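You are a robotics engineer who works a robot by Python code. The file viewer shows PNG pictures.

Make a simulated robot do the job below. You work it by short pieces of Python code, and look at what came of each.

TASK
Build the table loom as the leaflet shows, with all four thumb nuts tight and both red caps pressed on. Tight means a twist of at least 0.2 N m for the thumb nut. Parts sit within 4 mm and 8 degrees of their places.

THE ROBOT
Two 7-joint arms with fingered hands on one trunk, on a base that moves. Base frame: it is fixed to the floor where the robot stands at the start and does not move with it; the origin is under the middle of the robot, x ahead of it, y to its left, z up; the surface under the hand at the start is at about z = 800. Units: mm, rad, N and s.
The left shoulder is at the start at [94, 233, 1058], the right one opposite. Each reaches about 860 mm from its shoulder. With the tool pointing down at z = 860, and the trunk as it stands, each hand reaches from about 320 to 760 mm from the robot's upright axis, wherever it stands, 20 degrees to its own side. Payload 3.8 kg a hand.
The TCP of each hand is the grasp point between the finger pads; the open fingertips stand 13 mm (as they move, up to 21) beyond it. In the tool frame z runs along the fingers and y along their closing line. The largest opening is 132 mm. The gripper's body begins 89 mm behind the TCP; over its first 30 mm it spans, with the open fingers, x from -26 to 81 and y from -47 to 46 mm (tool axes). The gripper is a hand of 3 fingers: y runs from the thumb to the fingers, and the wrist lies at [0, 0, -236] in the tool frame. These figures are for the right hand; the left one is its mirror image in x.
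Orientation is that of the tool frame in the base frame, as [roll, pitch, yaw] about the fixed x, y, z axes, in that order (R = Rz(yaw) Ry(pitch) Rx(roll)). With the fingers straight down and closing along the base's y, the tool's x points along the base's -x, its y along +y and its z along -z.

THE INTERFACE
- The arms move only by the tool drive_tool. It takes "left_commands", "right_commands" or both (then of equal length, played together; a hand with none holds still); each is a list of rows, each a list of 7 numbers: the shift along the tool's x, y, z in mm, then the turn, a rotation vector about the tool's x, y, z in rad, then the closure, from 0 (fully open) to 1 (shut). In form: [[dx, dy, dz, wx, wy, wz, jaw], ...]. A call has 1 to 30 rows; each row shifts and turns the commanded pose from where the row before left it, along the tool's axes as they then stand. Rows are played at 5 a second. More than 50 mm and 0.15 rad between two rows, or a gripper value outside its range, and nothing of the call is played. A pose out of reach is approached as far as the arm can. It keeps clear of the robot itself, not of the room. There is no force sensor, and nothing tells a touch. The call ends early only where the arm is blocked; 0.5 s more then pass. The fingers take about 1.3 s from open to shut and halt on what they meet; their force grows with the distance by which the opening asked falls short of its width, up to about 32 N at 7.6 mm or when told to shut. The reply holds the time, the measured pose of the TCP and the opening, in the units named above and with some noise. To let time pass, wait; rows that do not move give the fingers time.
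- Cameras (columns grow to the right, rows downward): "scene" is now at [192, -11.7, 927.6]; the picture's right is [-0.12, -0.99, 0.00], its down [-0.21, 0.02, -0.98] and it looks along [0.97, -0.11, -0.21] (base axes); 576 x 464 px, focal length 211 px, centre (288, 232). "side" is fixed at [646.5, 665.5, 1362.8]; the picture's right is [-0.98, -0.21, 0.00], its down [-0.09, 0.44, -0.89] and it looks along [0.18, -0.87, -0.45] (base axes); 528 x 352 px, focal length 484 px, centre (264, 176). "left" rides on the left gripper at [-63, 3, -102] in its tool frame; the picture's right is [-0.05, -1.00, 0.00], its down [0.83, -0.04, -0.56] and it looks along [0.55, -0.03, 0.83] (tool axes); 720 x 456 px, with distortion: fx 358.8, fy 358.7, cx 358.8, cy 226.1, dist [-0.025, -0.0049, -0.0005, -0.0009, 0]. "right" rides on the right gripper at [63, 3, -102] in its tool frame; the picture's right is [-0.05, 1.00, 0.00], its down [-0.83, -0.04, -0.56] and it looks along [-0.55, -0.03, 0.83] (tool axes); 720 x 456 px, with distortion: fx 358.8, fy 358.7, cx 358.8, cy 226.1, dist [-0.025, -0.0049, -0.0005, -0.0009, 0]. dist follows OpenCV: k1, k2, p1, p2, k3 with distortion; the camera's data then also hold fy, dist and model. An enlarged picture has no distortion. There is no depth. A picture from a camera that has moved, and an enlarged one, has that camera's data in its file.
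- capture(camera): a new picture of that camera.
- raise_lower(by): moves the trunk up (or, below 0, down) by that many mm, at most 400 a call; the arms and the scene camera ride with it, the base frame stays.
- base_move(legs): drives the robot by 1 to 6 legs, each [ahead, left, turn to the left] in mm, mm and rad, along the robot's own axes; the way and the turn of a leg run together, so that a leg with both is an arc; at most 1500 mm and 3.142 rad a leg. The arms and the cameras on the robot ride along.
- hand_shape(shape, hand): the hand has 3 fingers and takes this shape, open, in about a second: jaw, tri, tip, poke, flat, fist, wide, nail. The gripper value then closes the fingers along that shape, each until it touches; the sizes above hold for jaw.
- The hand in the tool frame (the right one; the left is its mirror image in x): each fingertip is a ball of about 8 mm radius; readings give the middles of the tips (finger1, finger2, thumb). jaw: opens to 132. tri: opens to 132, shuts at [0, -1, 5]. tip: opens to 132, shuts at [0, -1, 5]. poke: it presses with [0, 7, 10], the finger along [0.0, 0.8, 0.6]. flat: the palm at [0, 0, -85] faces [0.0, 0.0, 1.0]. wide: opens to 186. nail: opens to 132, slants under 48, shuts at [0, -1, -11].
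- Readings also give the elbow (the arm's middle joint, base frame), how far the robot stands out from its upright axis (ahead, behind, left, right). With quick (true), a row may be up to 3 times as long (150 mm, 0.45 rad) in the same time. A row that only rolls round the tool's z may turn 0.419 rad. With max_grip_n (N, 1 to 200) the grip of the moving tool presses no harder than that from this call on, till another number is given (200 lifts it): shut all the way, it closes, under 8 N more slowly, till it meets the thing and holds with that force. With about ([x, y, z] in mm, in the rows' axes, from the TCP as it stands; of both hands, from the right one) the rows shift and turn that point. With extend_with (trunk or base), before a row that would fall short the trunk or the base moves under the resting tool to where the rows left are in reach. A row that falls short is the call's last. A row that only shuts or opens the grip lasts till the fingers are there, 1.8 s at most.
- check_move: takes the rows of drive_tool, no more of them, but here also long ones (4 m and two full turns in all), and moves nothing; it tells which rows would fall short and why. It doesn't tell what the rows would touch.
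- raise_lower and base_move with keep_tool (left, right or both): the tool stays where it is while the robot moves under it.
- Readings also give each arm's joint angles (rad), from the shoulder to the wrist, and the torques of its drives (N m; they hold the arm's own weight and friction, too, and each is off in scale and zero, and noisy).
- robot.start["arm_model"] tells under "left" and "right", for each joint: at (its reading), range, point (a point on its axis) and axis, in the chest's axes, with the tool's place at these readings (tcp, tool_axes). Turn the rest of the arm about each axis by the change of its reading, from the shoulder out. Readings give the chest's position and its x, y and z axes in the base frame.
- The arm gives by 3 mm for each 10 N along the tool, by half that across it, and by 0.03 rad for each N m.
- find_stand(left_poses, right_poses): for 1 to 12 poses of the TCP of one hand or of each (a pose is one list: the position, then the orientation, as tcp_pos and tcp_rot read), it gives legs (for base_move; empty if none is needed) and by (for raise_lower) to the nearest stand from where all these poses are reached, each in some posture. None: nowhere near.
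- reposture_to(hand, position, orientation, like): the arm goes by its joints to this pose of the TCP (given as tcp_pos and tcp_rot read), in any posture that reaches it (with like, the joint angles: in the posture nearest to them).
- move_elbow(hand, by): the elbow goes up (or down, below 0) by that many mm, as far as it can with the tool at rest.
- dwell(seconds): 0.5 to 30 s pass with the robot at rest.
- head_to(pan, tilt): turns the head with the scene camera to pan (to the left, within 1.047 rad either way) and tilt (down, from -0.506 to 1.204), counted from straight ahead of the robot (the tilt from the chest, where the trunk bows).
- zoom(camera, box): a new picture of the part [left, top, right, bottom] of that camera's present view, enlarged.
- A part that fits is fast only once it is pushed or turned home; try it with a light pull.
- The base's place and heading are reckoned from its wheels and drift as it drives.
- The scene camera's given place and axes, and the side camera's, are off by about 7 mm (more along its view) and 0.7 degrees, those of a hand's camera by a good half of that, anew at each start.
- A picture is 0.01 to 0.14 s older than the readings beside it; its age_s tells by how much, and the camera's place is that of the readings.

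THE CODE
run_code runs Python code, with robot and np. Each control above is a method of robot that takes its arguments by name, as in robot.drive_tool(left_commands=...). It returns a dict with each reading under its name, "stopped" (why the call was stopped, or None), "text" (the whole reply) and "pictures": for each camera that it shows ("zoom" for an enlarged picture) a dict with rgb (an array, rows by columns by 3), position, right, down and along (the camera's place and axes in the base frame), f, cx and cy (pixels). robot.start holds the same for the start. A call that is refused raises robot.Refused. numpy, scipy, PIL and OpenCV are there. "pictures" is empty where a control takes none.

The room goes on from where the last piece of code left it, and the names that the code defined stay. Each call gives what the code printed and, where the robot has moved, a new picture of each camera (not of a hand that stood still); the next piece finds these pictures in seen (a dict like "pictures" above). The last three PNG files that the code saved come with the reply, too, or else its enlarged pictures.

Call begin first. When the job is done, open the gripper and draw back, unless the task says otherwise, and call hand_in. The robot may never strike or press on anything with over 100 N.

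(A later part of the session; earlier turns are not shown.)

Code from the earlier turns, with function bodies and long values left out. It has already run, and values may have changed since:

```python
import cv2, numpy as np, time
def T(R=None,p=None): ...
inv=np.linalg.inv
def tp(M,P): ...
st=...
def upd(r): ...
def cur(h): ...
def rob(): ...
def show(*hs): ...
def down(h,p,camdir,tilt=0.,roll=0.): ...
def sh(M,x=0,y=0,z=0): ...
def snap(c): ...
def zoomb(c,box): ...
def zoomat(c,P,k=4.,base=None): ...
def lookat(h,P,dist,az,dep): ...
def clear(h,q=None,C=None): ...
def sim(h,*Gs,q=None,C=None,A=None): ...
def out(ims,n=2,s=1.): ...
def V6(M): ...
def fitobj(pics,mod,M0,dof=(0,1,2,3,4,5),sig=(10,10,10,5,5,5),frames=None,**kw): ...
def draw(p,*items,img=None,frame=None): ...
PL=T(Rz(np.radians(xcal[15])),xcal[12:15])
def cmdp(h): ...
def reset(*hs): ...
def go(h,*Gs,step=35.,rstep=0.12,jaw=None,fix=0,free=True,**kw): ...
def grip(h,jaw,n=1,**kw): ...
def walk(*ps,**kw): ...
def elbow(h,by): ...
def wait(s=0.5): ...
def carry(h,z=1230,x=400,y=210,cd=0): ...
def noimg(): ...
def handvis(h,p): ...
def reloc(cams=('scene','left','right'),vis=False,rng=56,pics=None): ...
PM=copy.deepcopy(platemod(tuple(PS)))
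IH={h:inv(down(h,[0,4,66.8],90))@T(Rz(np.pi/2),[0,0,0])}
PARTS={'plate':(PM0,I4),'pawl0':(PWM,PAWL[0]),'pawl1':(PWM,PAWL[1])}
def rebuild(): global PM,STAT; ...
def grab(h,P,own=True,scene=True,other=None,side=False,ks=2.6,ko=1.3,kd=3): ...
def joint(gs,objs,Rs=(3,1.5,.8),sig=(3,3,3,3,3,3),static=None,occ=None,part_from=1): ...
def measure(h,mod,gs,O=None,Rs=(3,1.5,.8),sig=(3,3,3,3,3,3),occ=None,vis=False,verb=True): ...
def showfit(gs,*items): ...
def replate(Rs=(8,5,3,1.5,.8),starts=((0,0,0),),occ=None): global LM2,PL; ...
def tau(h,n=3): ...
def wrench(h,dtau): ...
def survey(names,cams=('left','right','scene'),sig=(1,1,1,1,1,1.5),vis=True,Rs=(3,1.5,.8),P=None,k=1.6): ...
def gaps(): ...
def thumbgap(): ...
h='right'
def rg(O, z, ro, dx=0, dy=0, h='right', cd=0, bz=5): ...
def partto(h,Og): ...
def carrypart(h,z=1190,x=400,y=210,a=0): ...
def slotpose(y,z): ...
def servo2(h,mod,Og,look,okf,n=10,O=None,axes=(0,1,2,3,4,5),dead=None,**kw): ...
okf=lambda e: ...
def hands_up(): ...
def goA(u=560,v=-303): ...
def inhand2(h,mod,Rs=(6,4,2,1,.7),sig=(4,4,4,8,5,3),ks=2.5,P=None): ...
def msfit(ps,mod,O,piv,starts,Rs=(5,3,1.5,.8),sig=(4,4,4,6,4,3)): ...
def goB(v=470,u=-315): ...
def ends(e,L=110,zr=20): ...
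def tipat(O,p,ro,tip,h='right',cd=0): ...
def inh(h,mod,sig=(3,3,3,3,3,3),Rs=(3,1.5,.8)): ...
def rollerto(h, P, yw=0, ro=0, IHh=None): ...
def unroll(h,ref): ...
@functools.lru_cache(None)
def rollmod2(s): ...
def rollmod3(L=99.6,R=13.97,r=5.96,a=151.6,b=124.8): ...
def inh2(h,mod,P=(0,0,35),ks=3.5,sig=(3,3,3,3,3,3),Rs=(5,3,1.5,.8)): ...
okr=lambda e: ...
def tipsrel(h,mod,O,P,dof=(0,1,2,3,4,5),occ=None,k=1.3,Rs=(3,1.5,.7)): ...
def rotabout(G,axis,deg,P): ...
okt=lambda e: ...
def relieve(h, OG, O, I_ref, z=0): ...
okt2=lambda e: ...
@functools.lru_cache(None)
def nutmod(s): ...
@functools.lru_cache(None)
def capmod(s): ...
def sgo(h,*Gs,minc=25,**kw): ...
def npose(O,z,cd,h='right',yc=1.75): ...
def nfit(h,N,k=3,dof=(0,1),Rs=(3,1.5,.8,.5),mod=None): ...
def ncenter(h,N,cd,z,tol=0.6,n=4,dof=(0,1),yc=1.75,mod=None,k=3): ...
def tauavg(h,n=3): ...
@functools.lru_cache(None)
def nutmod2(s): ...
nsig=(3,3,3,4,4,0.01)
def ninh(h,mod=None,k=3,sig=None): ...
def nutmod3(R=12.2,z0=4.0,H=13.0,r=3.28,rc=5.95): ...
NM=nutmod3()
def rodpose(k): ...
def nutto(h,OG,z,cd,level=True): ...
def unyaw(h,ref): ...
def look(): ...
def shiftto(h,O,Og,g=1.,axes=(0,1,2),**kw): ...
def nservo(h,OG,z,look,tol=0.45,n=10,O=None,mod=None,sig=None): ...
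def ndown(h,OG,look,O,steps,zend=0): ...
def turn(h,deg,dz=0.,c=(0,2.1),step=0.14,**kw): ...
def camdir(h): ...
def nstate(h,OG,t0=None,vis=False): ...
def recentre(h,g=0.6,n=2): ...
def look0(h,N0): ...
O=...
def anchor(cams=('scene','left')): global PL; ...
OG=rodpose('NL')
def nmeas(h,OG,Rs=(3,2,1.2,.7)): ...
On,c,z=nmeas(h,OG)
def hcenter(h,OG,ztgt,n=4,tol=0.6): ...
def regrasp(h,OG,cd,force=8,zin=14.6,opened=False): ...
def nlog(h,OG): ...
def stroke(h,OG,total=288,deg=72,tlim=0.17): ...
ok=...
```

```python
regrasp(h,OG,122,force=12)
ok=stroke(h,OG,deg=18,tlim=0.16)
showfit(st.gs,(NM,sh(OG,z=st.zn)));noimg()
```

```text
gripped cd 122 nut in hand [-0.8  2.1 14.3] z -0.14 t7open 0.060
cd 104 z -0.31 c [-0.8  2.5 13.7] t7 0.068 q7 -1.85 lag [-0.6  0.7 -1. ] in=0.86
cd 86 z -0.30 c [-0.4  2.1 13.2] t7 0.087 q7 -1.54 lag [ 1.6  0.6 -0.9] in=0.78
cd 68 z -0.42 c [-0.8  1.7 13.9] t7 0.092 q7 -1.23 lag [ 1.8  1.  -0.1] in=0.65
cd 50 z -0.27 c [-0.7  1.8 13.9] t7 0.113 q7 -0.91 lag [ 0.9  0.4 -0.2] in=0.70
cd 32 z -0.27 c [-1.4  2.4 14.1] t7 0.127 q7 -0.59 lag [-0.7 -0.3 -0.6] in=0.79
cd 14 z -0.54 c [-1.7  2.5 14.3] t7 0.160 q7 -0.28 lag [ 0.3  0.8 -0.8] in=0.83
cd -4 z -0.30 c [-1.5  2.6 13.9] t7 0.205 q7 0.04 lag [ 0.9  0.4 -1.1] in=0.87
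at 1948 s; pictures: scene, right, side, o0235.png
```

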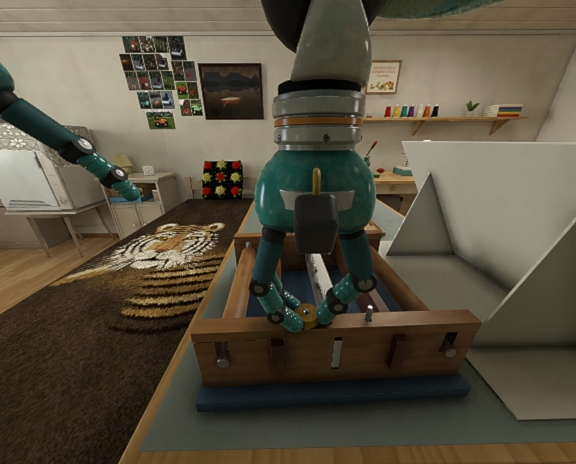

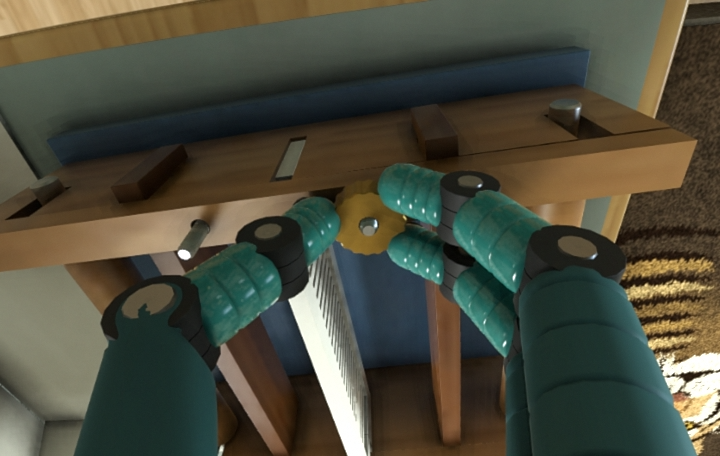

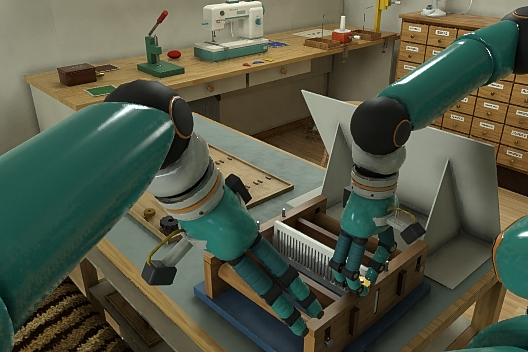

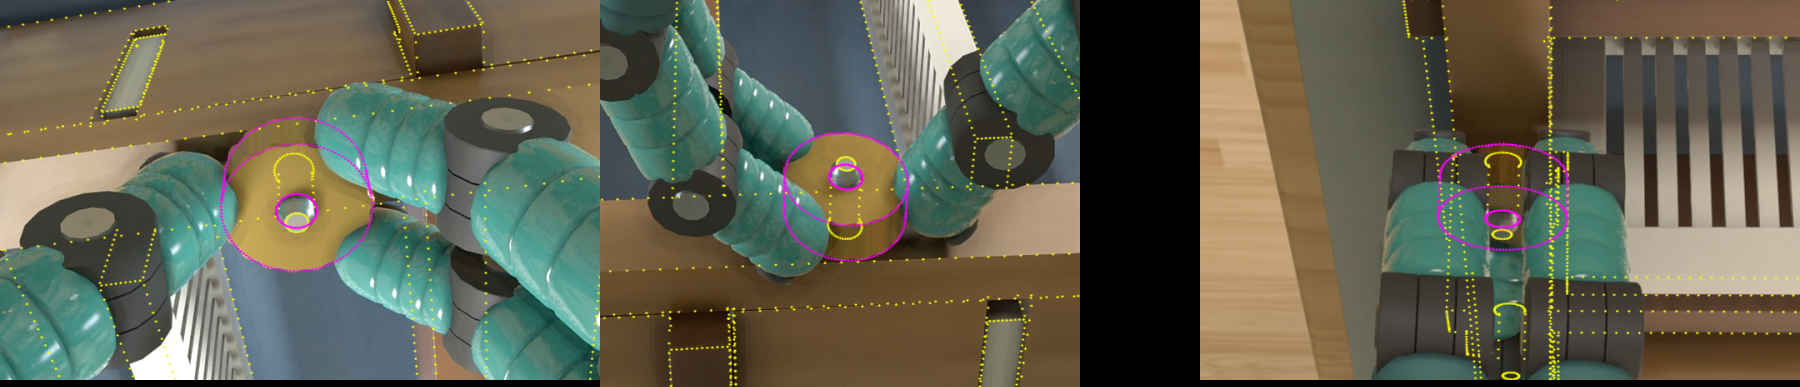

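```python
grip(h,1.0,max_grip_n=20);wait()
ims=[]
def nutview(h): return zoomb(h,[320,175,415,265]).rgb
ims.append(nutview(h))
for i in range(10):
    turn(h,12,0,c=st.c);t=nlog(h,OG)
    if i%2==1: ims.append(nutview(h))
    if t>0.43 or camdir(h)<-150 and camdir(h)>-175: break
ims.append(nutview(h))
out(ims[:6],3);noimg()
```

```text
cd -16 z -0.19 c [-1.2  2.9 13.8] t7 0.208 q7 0.26 lag [ 1.   0.3 -1.2] in=0.87
cd -28 z -0.24 c [-1.1  3.  13.6] t7 0.255 q7 0.46 lag [ 0.4  0.5 -0. ] in=0.86
cd -40 z -0.29 c [-1.3  3.1 13.7] t7 0.280 q7 0.67 lag [ 1.2  0.2 -0.5] in=0.86
cd -52 z -0.29 c [-1.2  3.1 13.8] t7 0.312 q7 0.89 lag [ 1.9  0.1 -0.9] in=0.82
cd -64 z -0.37 c [-1.3  3.1 13.7] t7 0.327 q7 1.09 lag [ 2.   0.  -0.9] in=0.82
cd -76 z -0.28 c [-1.4  2.9 13.5] t7 0.380 q7 1.30 lag [ 1.7 -0.5  0.1] in=0.84
cd -88 z -0.29 c [-1.3  3.  13.7] t7 0.395 q7 1.51 lag [ 1.8 -0.7 -0.2] in=0.81
cd -100 z -0.42 c [-1.1  3.3 13.6] t7 0.460 q7 1.72 lag [1.8 0.1 1.1] in=0.82
at 1980 s; pictures: scene, right, side, o0237.png
```

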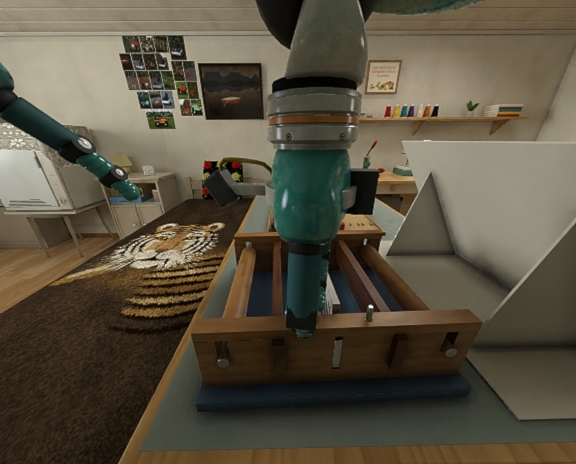

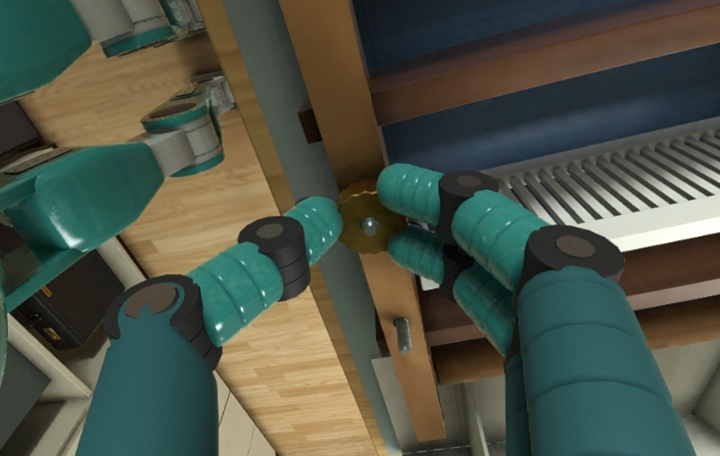

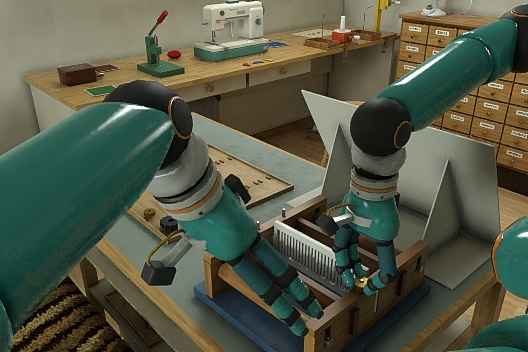

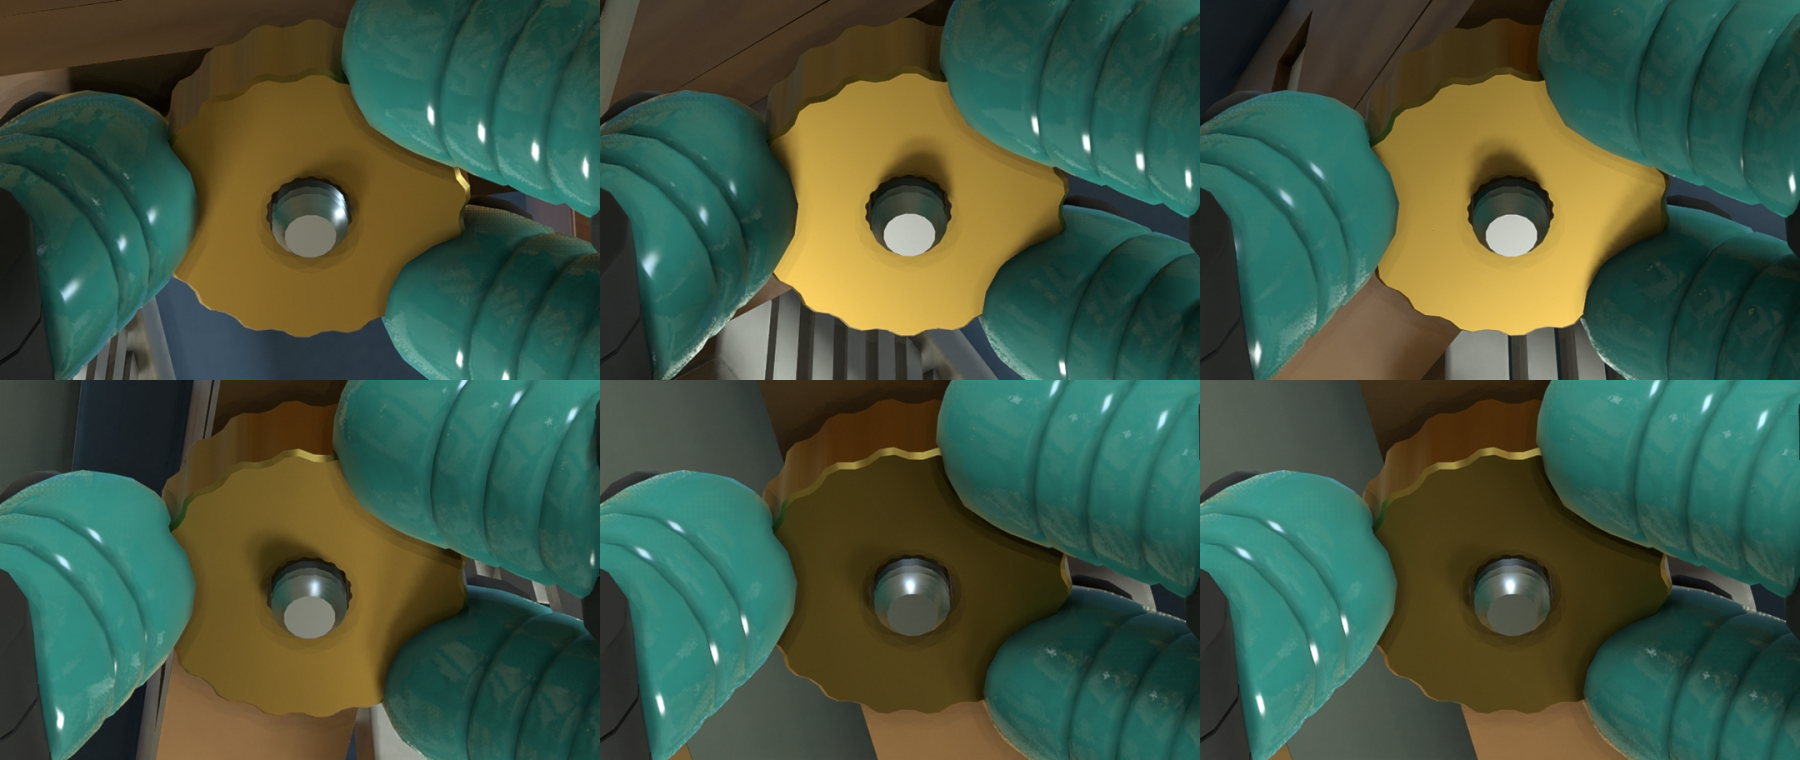

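```python
def release_nut(h,OG,key):
    t1=tauavg(h,3)[6];turn(h,-3,0,c=st.c);grip(h,0.79);wait();t2=tauavg(h,3)[6]
    go(h,sh(cmdp(h),z=16),free=False,step=5);wait();On,c,z=nmeas(h,OG)
    print('held %.3f open %.3f z %.2f'%(t1,t2,z),st.q);NUTS[key]=(t1,t2,z)
    PARTS['nut'+key]=(NM,inv(PL)@On);rebuild()
    go(h,sh(cmdp(h),z=90),step=20);reset(h)
    q7=st.r[h+'_joint angles'][6];cd=camdir(h)
    if q7>0.9: turn(h,-np.degrees(q7),0)
    elif q7<-1.6: turn(h,np.degrees(-0.6-q7),0)
NUTS={}
release_nut(h,OG,'NL')
go('left',sh(cmdp('left'),z=80,y=40))
goA(740,-330)
walk((740,-305,118));r=upd(robot.head_to(pan=-0.5,tilt=0.4));reloc(rng=16);show()
G=lookat(h,[850,365,815],240,90,62);sgo(h,down(h,[760,220,1200],90),G,jaw=0.0);wait()
p=zoomat(h,[850,365,815],2);out([p.rgb],1);pA=p;noimg()
```

```text
held 0.461 open 0.062 z -0.14 (193, 0.1766735950635869, 0.7461139896373057)
reloc dx 21.1 dy -20.4 da -1.29 n=692 med=1.02 in=0.17 peak 2.01
robot [ 750. -417.] 91.0 chest z 1182.1 out [453.0, 280.0, 498.0, 501.0] t 2029.7
left [ 534.4  -17.4 1230.2] x [-0.01   1.     0.005] z [ 0.003  0.005 -1.   ] w 131.8 q [ 2.07  1.22 -1.26  1.68  2.09 -1.88 -0.56] elb [ 316. -189. 1358.]
right [ 953.4  -10.8 1230.2] x [ 0.015 -1.    -0.001] z [-0.004  0.001 -1.   ] w 27.2 q [ 2.09  1.23 -1.3   1.67  2.1  -1.87 -0.58] elb [1174. -184. 1363.]
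reloc dx 0.4 dy 0.4 da 0.14 n=595 med=1.39 in=0.16 peak 1.33
robot [ 738. -330.] 90.0 chest z 1183.1 out [453.0, 280.0, 498.0, 501.0] t 2031.4
left [ 529.5   71.4 1229.5] x [0.009 1.    0.006] z [ 0.001  0.006 -1.   ] w 131.8 q [ 2.07  1.22 -1.26  1.68  2.09 -1.88 -0.56] elb [ 305.  -98. 1360.]
right [ 948.7   70.3 1230.2] x [-0.003 -1.    -0.002] z [-0.005  0.002 -1.   ] w 27.2 q [ 2.09  1.23 -1.3   1.67  2.1  -1.87 -0.58] elb [1168. -106. 1361.]
reloc dx 0.9 dy 0.6 da -0.19 n=529 med=1.14 in=0.23 peak 1.33
robot [ 732. -304.] 117.3 chest z 1182.2 out [454.0, 280.0, 497.0, 501.0] t 2034.8
left [ 367.   -44.3 1230.1] x [-0.459  0.889  0.004] z [ 0.     0.005 -1.   ] w 131.8 q [ 2.07  1.22 -1.26  1.68  2.09 -1.88 -0.56] elb [ 249. -297. 1362.]
right [ 738.8  149.3 1230.1] x [ 0.464 -0.886 -0.001] z [-0.004 -0.001 -1.   ] w 27.2 q [ 2.09  1.23 -1.3   1.67  2.1  -1.87 -0.58] elb [1014.   95. 1361.]
at 2038 s; pictures: scene, right, left, side, o0239.png, o0240.png
```

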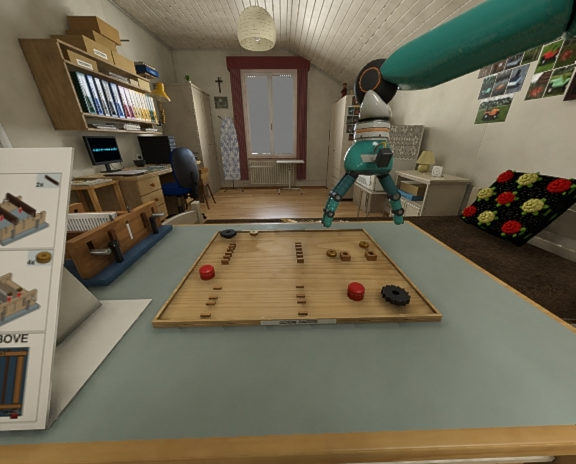

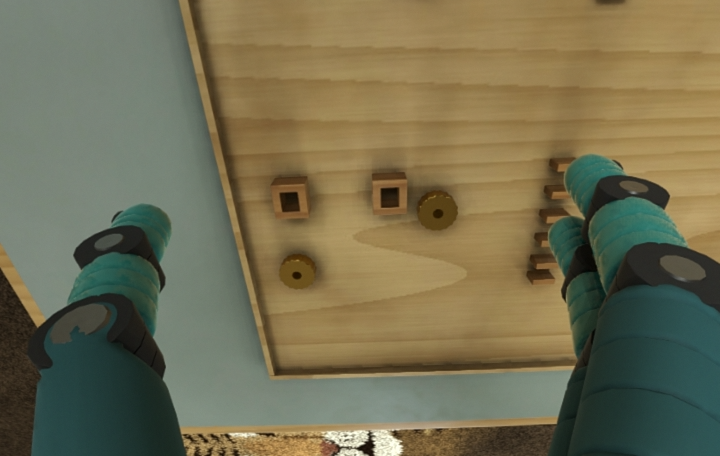

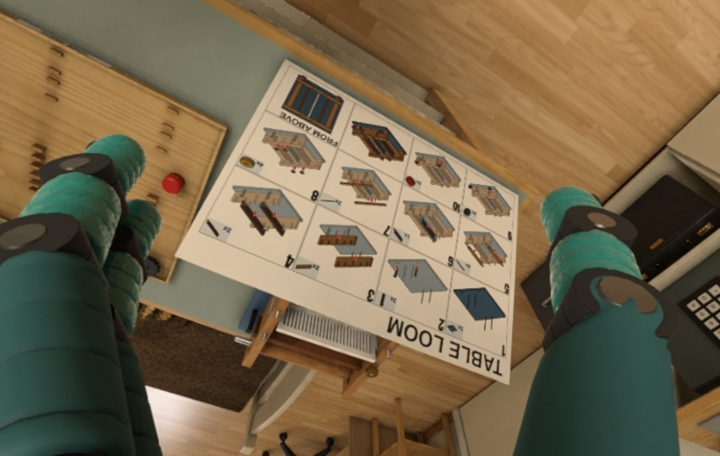

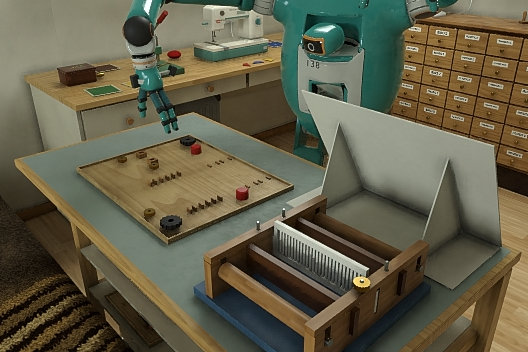

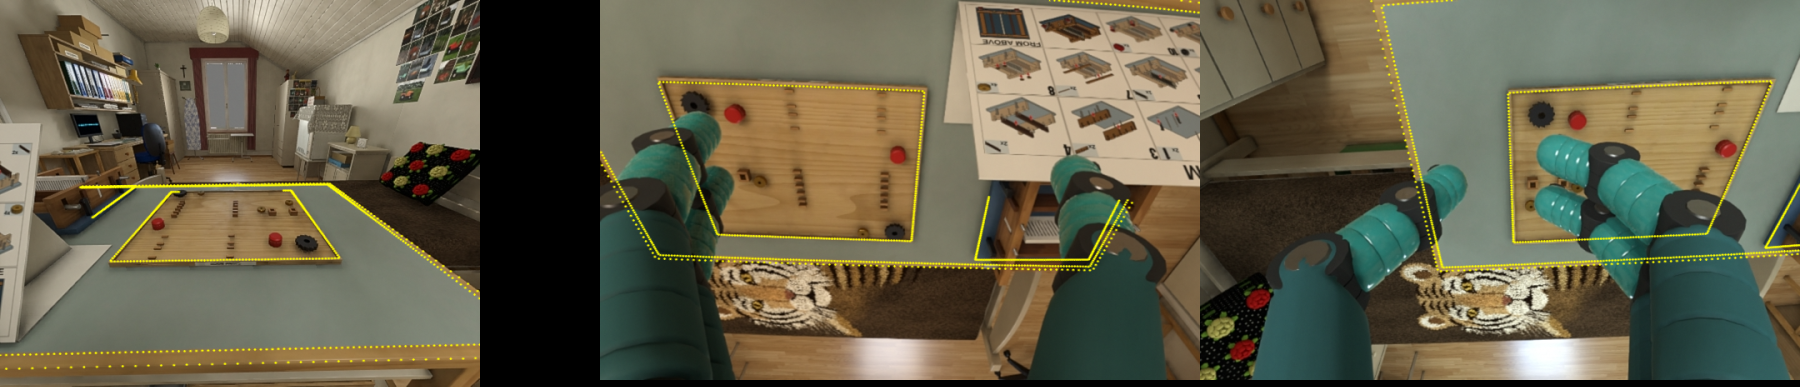

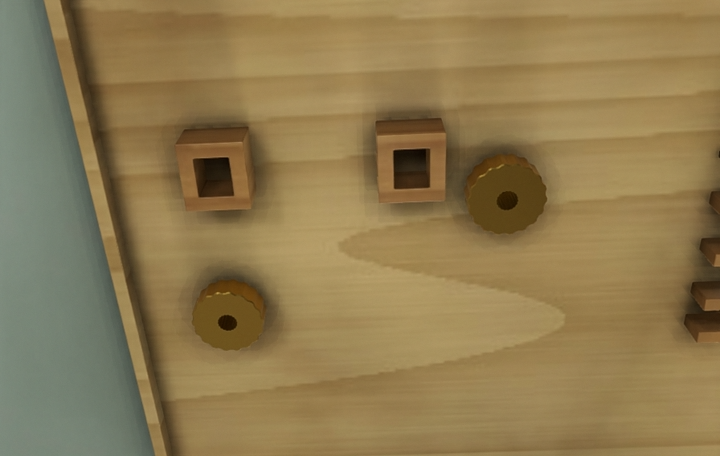

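```python
NA=T(np.eye(3),[*pA.onz(507,200,821.4)[:2],808.4]);NB=T(np.eye(3),[*pA.onz(227,322,821.4)[:2],808.4]);print(NA[:3,3],NB[:3,3])
def pick_nut(h,N,cd,via=()):
    sgo(h,*via,npose(N,50,cd),jaw=0.78);wait()
    N,p=nfit(h,N,Rs=(7,5,3,1.5,.8));print(N[:3,3].round(1),st.q)
    if st.q[2]<0.7: raise Exception('poor fit')
    go(h,npose(N,27,cd));N,p,c=ncenter(h,N,cd,27,tol=0.8,n=3)
    go(h,sh(cmdp(h),z=-(c[2]-20)),free=False,step=5);N,p,c=ncenter(h,N,cd,15,tol=0.8,n=3)
    t0=tauavg(h,1)
    go(h,sh(cmdp(h),z=-(c[2]-14.0)),free=False,step=3);N,p,c=ncenter(h,N,cd,9,tol=0.8,n=3)
    if abs(c[2]-14)>0.9: go(h,sh(cmdp(h),z=14-c[2]),free=False)
    w_=wrench(h,tauavg(h,1)-t0);print('force',np.round(w_[:3],1))
    if w_[2]>4: raise Exception('touching')
    grip(h,1.0,max_grip_n=8);wait()
    N,p0=nfit(h,N,dof=(0,1));IH[h]=inv(handvis(h,p0))@N
    go(h,sh(cmdp(h),z=10),free=False,step=4);go(h,sh(cmdp(h),z=40),free=False,step=10);wait()
    a=ninh(h)
    if st.q[2]<0.7 or not 12<IH[h][2,3]<16: raise Exception('bad hold')
    return [draw(p0,(NM,N)),a]
ims=pick_nut(h,NA,0,via=[down(h,[810,350,930],45)])
out(ims,2);noimg()
```

```text
[802.683 352.122 808.4  ] [897.959 394.814 808.4  ]
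[801.8 351.3 808.4] (92, 0.11612448258040452, 0.8586956521739131)
  part in hand [-1.25  1.27 33.04] n=91 med=0.12 in=0.90
  part in hand [ 0.37  2.4  32.07] n=92 med=0.11 in=0.87
  part in hand [ 1.22  2.75 19.07] n=90 med=0.10 in=0.90
  part in hand [-0.42  1.81 20.27] n=88 med=0.13 in=0.93
  part in hand [-0.32  3.08 11.79] n=92 med=0.10 in=0.87
  part in hand [-0.36  1.86 12.27] n=92 med=0.10 in=0.87
force [-0.4  0.2 -0.3]
in hand [-0.06  1.13 13.03] [ 0.004 -0.001 -1.   ] w 16.4 n=61 med=0.09 in=0.89
at 2057 s; pictures: scene, right, side, o0242.png
```

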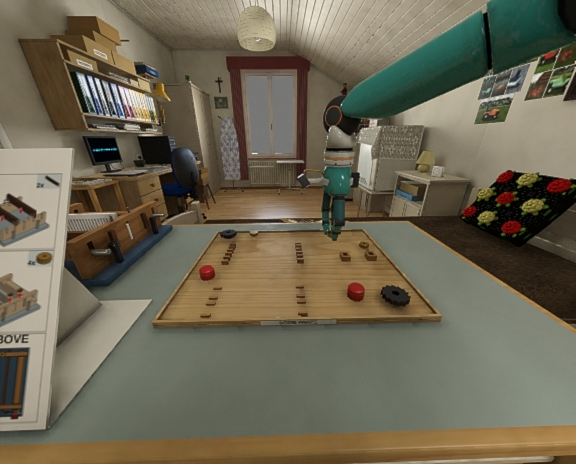

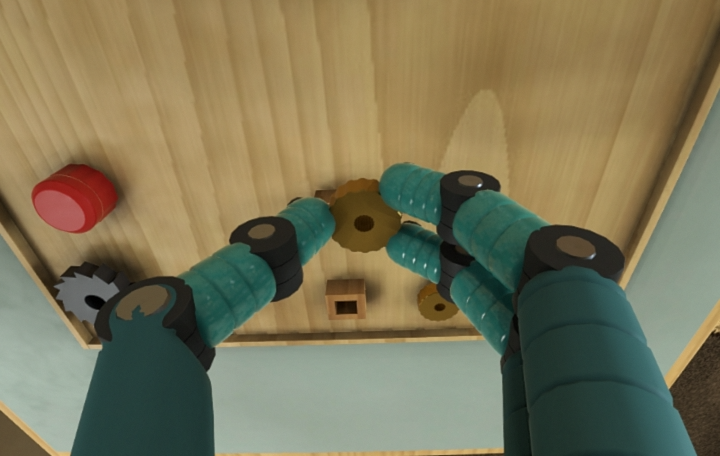

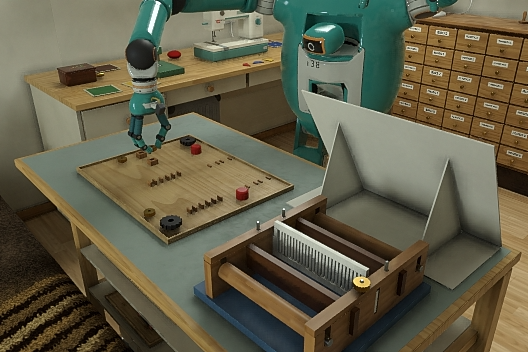

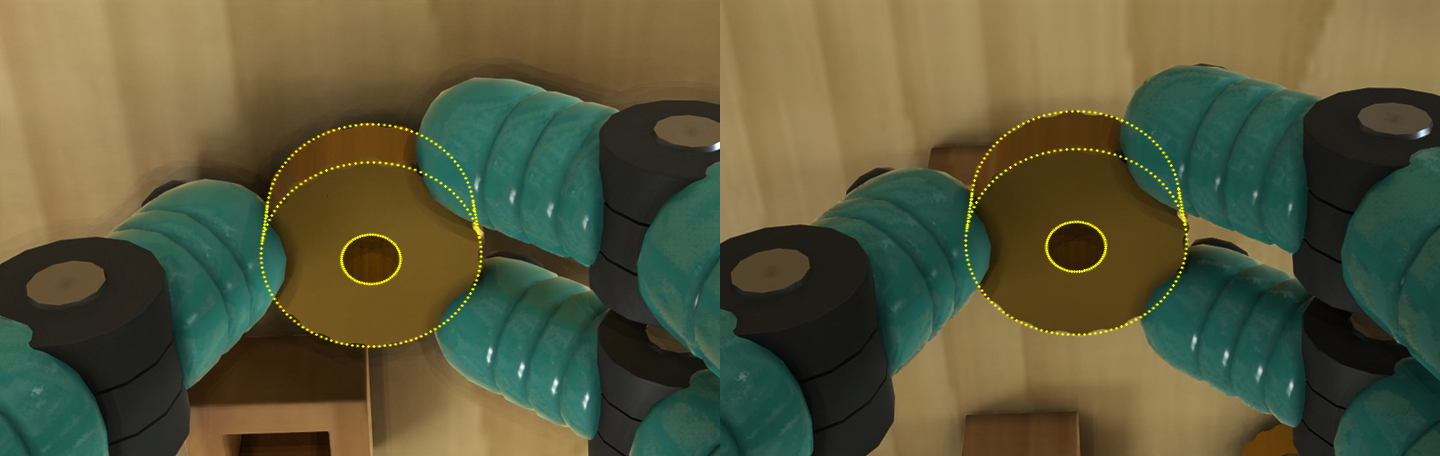

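```python
def backB(v):
    sgo(h,sh(cmdp(h),z=120),carry(h));r=upd(robot.head_to(pan=0,tilt=0.4))
    walk((rob()[0,3],-340,90));goB(v);a=ninh(h)
backB(478)
OG=rodpose('FR')
sgo(h,down(h,[170,400,1130],20),nutto(h,OG,110,45,False))
elbow(h,40)
P=tp(OG,[0,0,14]);s_=sim(h,*[down(h,P,cd) for cd in (60,90,100,40,-20,-80,-140,-190,-210)])
print([(round(float(x[0])),x[1],round(float(x[2][6]),2)) for x in s_])
GL=lookat('left',tp(OG,[0,0,20]),340,-85,28);print(GL[:3,3].round(0),sim('left',sh(GL,z=120,y=40),GL));noimg()
```

```text
reloc dx -18.9 dy 0.1 da 0.90 n=786 med=1.71 in=0.11 peak 1.58
robot [-416.  495.] -0.2 chest z 1182.6 out [454.0, 280.0, 497.0, 498.0] t 2089.2
left [ -11.1  699.2 1229.7] x [ 1.    -0.007  0.004] z [ 0.004 -0.003 -1.   ] w 131.8 q [ 2.07  1.22 -1.26  1.68  2.09 -1.88 -0.56] elb [-180.  925. 1360.]
right [ -11.9  284.1 1226.6] x [-1.     0.008  0.001] z [-0.001  0.001 -1.   ] w 16.3 q [ 2.07  1.22 -1.28  1.68  2.1  -1.88 -0.56] elb [-181.   63. 1356.]
reloc dx 1.2 dy 0.2 da -0.12 n=696 med=1.94 in=0.10 peak 1.22
robot [-312.  475.] 0.1 chest z 1182.2 out [452.0, 280.0, 498.0, 497.0] t 2090.9
left [  86.7  684.4 1228.9] x [ 1.    -0.     0.002] z [ 0.002 -0.001 -1.   ] w 131.8 q [ 2.07  1.22 -1.26  1.68  2.09 -1.88 -0.56] elb [ -83.  906. 1359.]
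right [  88.7  271.1 1227.3] x [-1.     0.002  0.   ] z [ 0.     0.001 -1.   ] w 16.3 q [ 2.08  1.22 -1.28  1.68  2.1  -1.88 -0.56] elb [ -79.   46. 1360.]
in hand [-0.11  1.14 12.83] [-0.008  0.005 -1.   ] w 16.3 n=60 med=0.09 in=0.92
[(0, 88, -2.01), (0, 83, -2.52), (0, 82, -2.69), (0, 84, -1.66), (0, 93, -0.64), (0, 102, 0.37), (0, 112, 1.37), (0, 123, 2.19), (0, 134, 2.51)]
[ 263.  569. 1021.] [(np.float64(0.1), 404, array([ 1.7 ,  0.89, -1.06,  1.08,  1.98, -1.56, -2.43])), (np.float64(0.0), 360, array([ 1.53,  0.82, -1.11,  1.21,  1.89, -1.33, -2.39]))]
at 2095 s; pictures: scene, right, left, side, o0244.png, o0245.png
```

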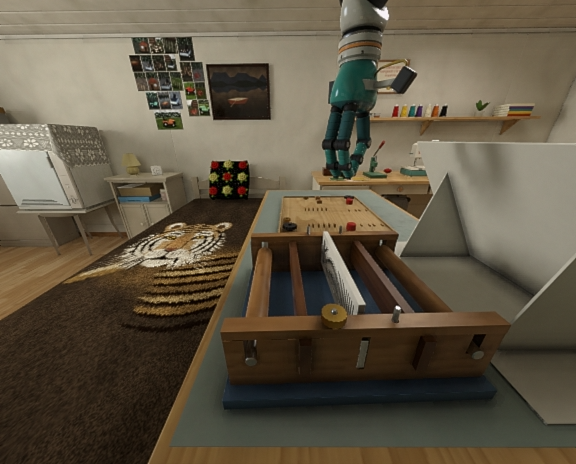

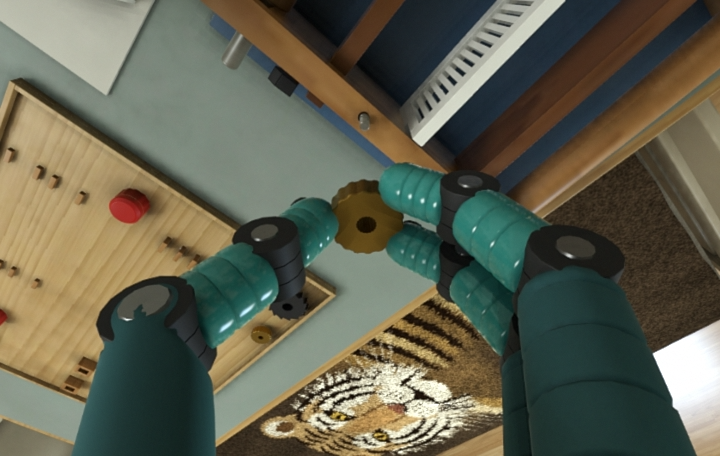

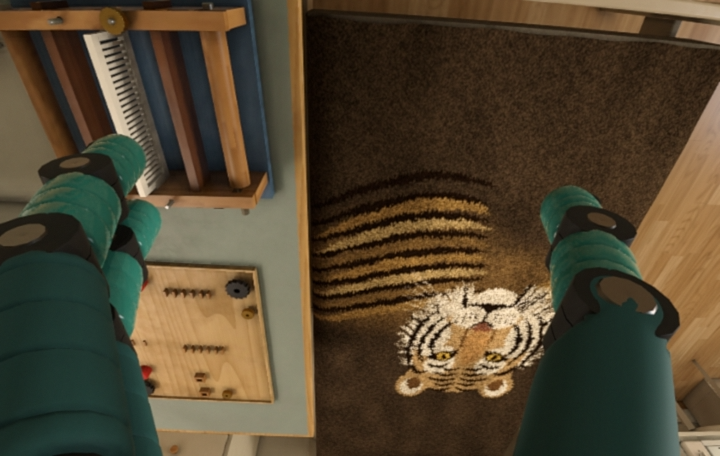

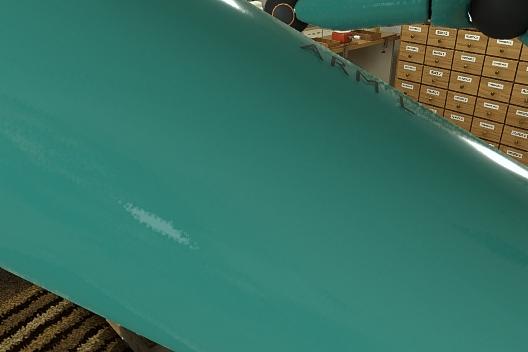

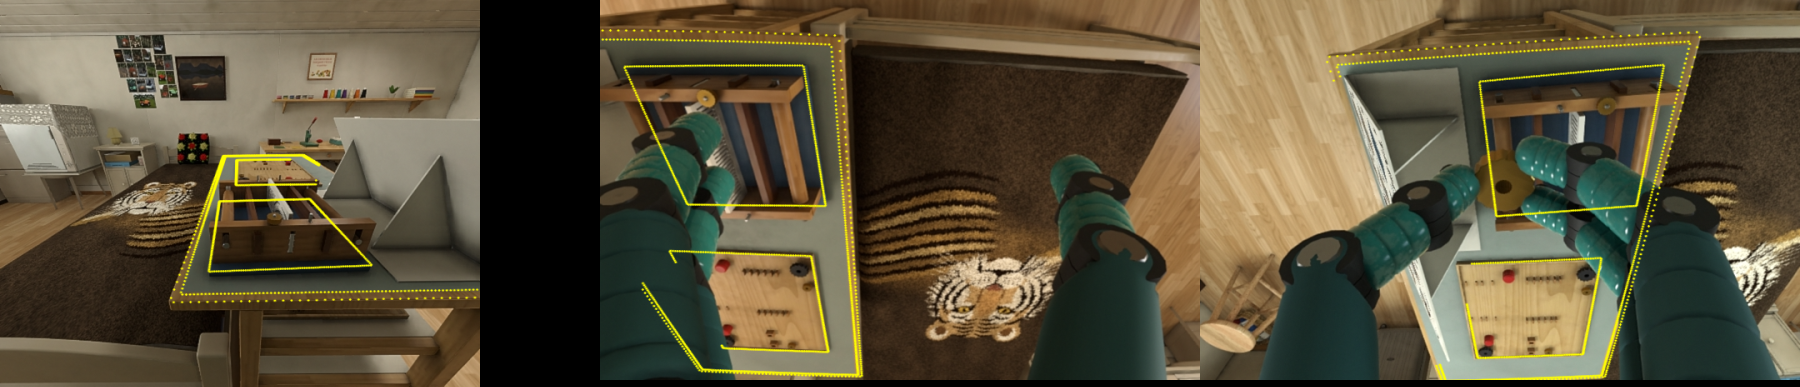

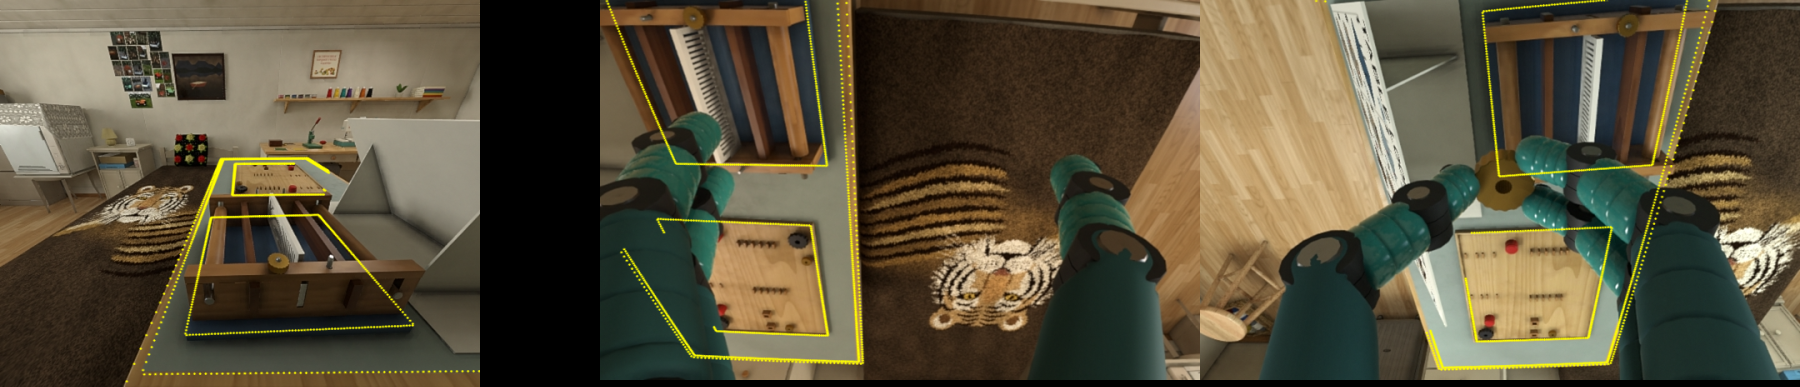

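```python
def set_nut(h,OG,cd,GL):
    sgo(h,nutto(h,OG,60,cd-20,False),nutto(h,OG,30,cd,False))
    sgo('left',sh(GL,z=120,y=40),GL);wait();unyaw(h,OG)
    st.gs=look();O=measure(h,NM,st.gs,Rs=(7,5,3,2,1.2,.7),sig=nsig,verb=False);print(V6(inv(OG)@O).round(2),IH[h][:3,3].round(2),IH[h][:3,2].round(3),st.q,st.qs)
    if st.q[2]<0.7 or st.qs[2]<0.45: showfit(st.gs,(NM,O));raise Exception('poor fit')
    O,ok=nservo(h,OG,18.5,look,O=O,tol=0.55,n=12)
    if not ok: showfit(st.gs,(NM,O));raise Exception('servo')
    O=ndown(h,OG,look,O,[2.5,2,2,2.5,2.5,2,2,1.5,1.5,1.5])
    showfit(st.gs,(NM,O));st.zn=(inv(OG)@O)[2,3];return O
O=set_nut(h,OG,90,GL)
if st.zn<4.5:
    go(h,sh(cmdp(h),z=1.5),free=False);wait();On,c,z=nmeas(h,OG);st.c=(c[0]+0.8,c[1]-0.3);print(c,z,recentre(h))
    ok=stroke(h,OG)
noimg()
```

```text
[-0.46  5.97 31.45 -0.33  0.52 -0.  ] [-1.23  1.54 14.2 ] [-0.007 -0.005 -1.   ] (167, 0.1274276236008534, 0.7425149700598802) (2617, 0.21979196045088864, 0.5995414596866642)
  e [-0.46  5.97 31.45 -0.33  0.52] in=0.74
  e [-0.49 -1.08 19.04 -0.36 -0.16] in=0.83
  e [ 0.4   0.01 17.76 -0.22  0.5 ] in=0.82
  e [-0.55 -1.06 15.56  0.04 -1.34] IH [-1.3  1.5 14.3] F [-0.7 -0.4  0.2] in=0.84
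  e [-0.26 -0.54 14.72  1.88 -2.65] IH [-1.8  1.3 14.1] F [0.6 0.6 1.4] in=0.83
  e [ 0.47 -0.45 12.74  2.18 -0.93] IH [-1.8  1.6 13.9] F [-0.7  0.3  0.1] in=0.78
  e [ 0.49 -0.37 11.27  2.11 -0.74] IH [-1.8  1.6 14. ] F [-0.4  0.2  0.4] in=0.84
  e [ 0.58 -0.3   8.13  1.91 -1.  ] IH [-1.7  1.5 13.9] F [-0.3  0.3  0. ] in=0.80
  e [ 0.53  0.1   5.26 -0.34 -1.26] IH [-1.4  1.6 14.3] F [-0.2 -0.2  0.2] in=0.89
  e [-0.24  0.77  4.13  0.41  0.08] IH [-2.2  2.2 13.8] F [-0.2 -0.2  1.2] in=0.68
  e [ 0.2   0.24  3.84  0.47 -0.74] IH [-1.6  1.9 13.6] F [-1.9 -0.6  3.4] in=0.85
  e [ 0.18  0.19  3.8   0.72 -0.38] IH [-1.3  1.9 12.8] F [-1.9 -0.5  5.1] in=0.84
  contact
[-1.225  1.805 12.943] 3.7871275886858484 [0.665 1.751 2.76 ]
cd 18 z 3.65 c [-0.5  1.4 12.6] t7 0.085 q7 -1.31 lag [-0.3  1.4 -2.7] in=0.76
cd -54 z 3.50 c [-1.1  0.7 12.7] t7 0.082 q7 -0.06 lag [ 1.7  0.2 -2.5] in=0.93
cd -126 z 3.26 c [-1.3  2.  12.9] t7 0.082 q7 1.16 lag [ 0.5 -0.6 -3.4] in=0.87
cd 162 z 3.00 c [-1.1  2.7 12.6] t7 0.078 q7 2.41 lag [ 0.3 -0.8 -3.2] in=0.86
at 2164 s; pictures: scene, right, left, side, o0247.png
```

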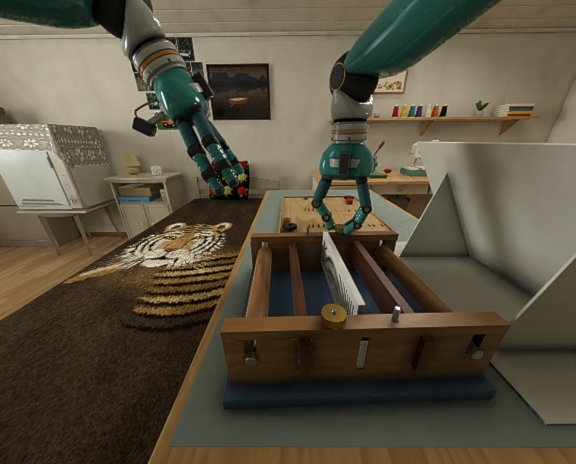

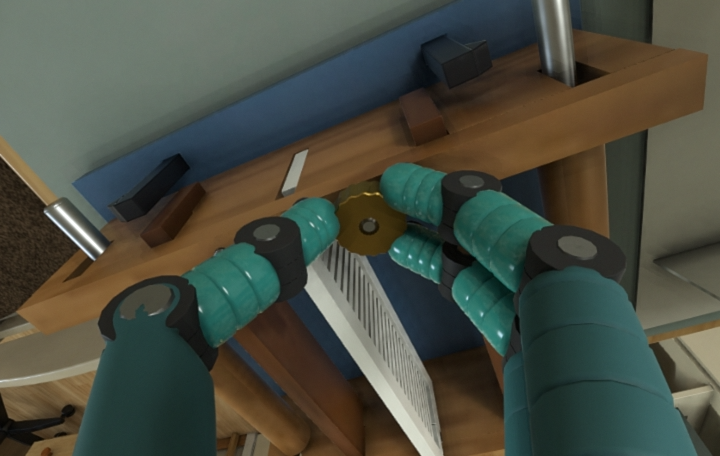

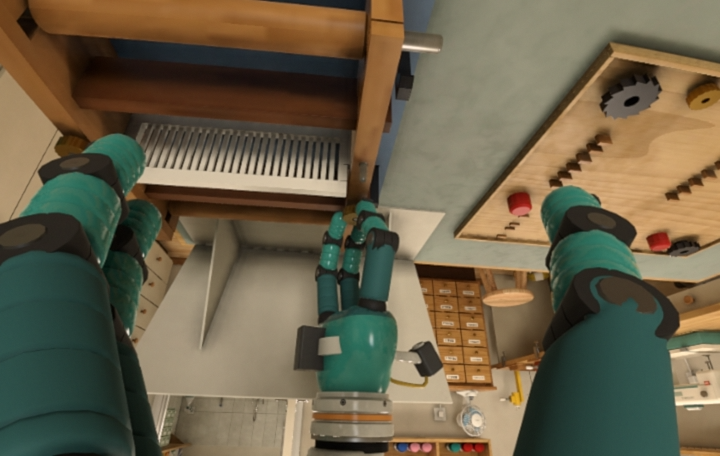

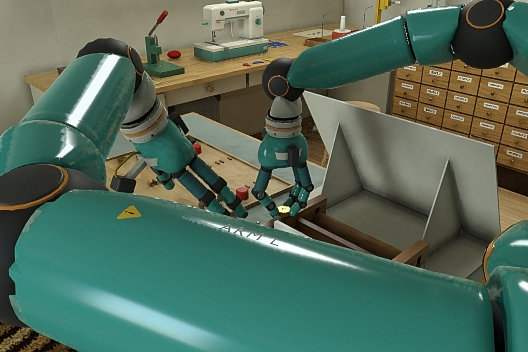

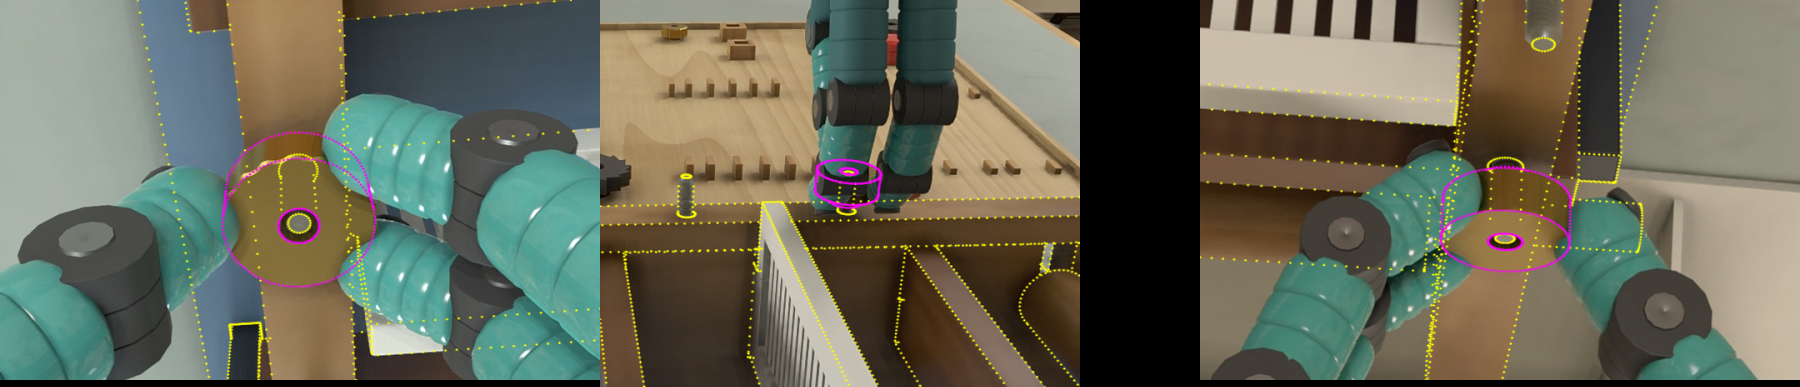

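```python
wait(); show(); print('zn',st.zn,'cd',camdir(h),'clear',clear(h))
def rundown(h,OG,cd,nmax=3):
    for k_ in range(nmax):
        regrasp(h,OG,cd,force=8 if st.zn>0.7 else 12)
        if stroke(h,OG,deg=96 if st.zn>1.3 else 48,tlim=0.15): return True
    return False
ok=rundown(h,OG,92,3);print(ok,st.zn)
showfit(st.gs,(NM,sh(OG,z=st.zn)));noimg()
```

```text
robot [-312.  475.] 0.1 chest z 1182.8 out [688.0, 280.0, 439.0, 306.0] t 2164.4
left [ 266.2  568.2 1020.1] x [ 0.074 -0.875  0.478] z [ 0.041 -0.476 -0.879] w 131.8 q [ 1.53  0.82 -1.12  1.2   1.89 -1.33 -2.4 ] elb [   5.  848. 1200.]
right [289.2 375.3 918. ] x [ 0.951 -0.31  -0.   ] z [ 0.     0.001 -1.   ] w 16.1 q [ 1.88  0.42 -2.12  0.8   2.35 -1.18  2.41] elb [  31.  251. 1245.]
zn 2.9962310528067064 cd 161.98251089417553 clear 112.71926741035574
gripped cd 92 nut in hand [-0.7  2.6 14.7] z 3.01 t7open 0.052
cd -4 z 2.81 c [ 0.1  2.2 14.5] t7 0.097 q7 -0.89 lag [1.  2.8 1.2] in=0.83
cd -100 z 2.59 c [-0.9  2.  15.1] t7 0.078 q7 0.77 lag [0.9 0.2 0. ] in=0.89
cd 164 z 2.27 c [-0.6  3.  15.4] t7 0.095 q7 2.38 lag [ 0.5 -0.1 -0.6] in=0.86
gripped cd 92 nut in hand [-1.3  2.  14.2] z 2.29 t7open 0.067
cd -4 z 2.07 c [-0.6  1.5 13.4] t7 0.070 q7 -0.87 lag [-0.2 -0.1  0.7] in=0.86
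cd -100 z 1.86 c [-1.3  1.5 13.9] t7 0.078 q7 0.79 lag [ 0.6  0.3 -0.6] in=0.86
cd 164 z 1.54 c [-1.1  2.1 14.1] t7 0.083 q7 2.40 lag [-0.4 -0.4 -2. ] in=0.82
gripped cd 92 nut in hand [-1.   2.5 14.3] z 1.55 t7open 0.055
cd -4 z 1.26 c [ 0.4  2.1 13.9] t7 0.087 q7 -0.89 lag [-0.7 -1.1 -0.8] in=0.85
cd -100 z 0.98 c [-0.3  1.8 14.7] t7 0.077 q7 0.78 lag [-1.2 -0.8 -0.6] in=0.85
cd 164 z 0.69 c [-0.5  1.6 14.7] t7 0.082 q7 2.41 lag [ 0.9  1.  -2. ] in=0.81
False 0.6872090743734134
at 2287 s; pictures: scene, side, o0249.png
```

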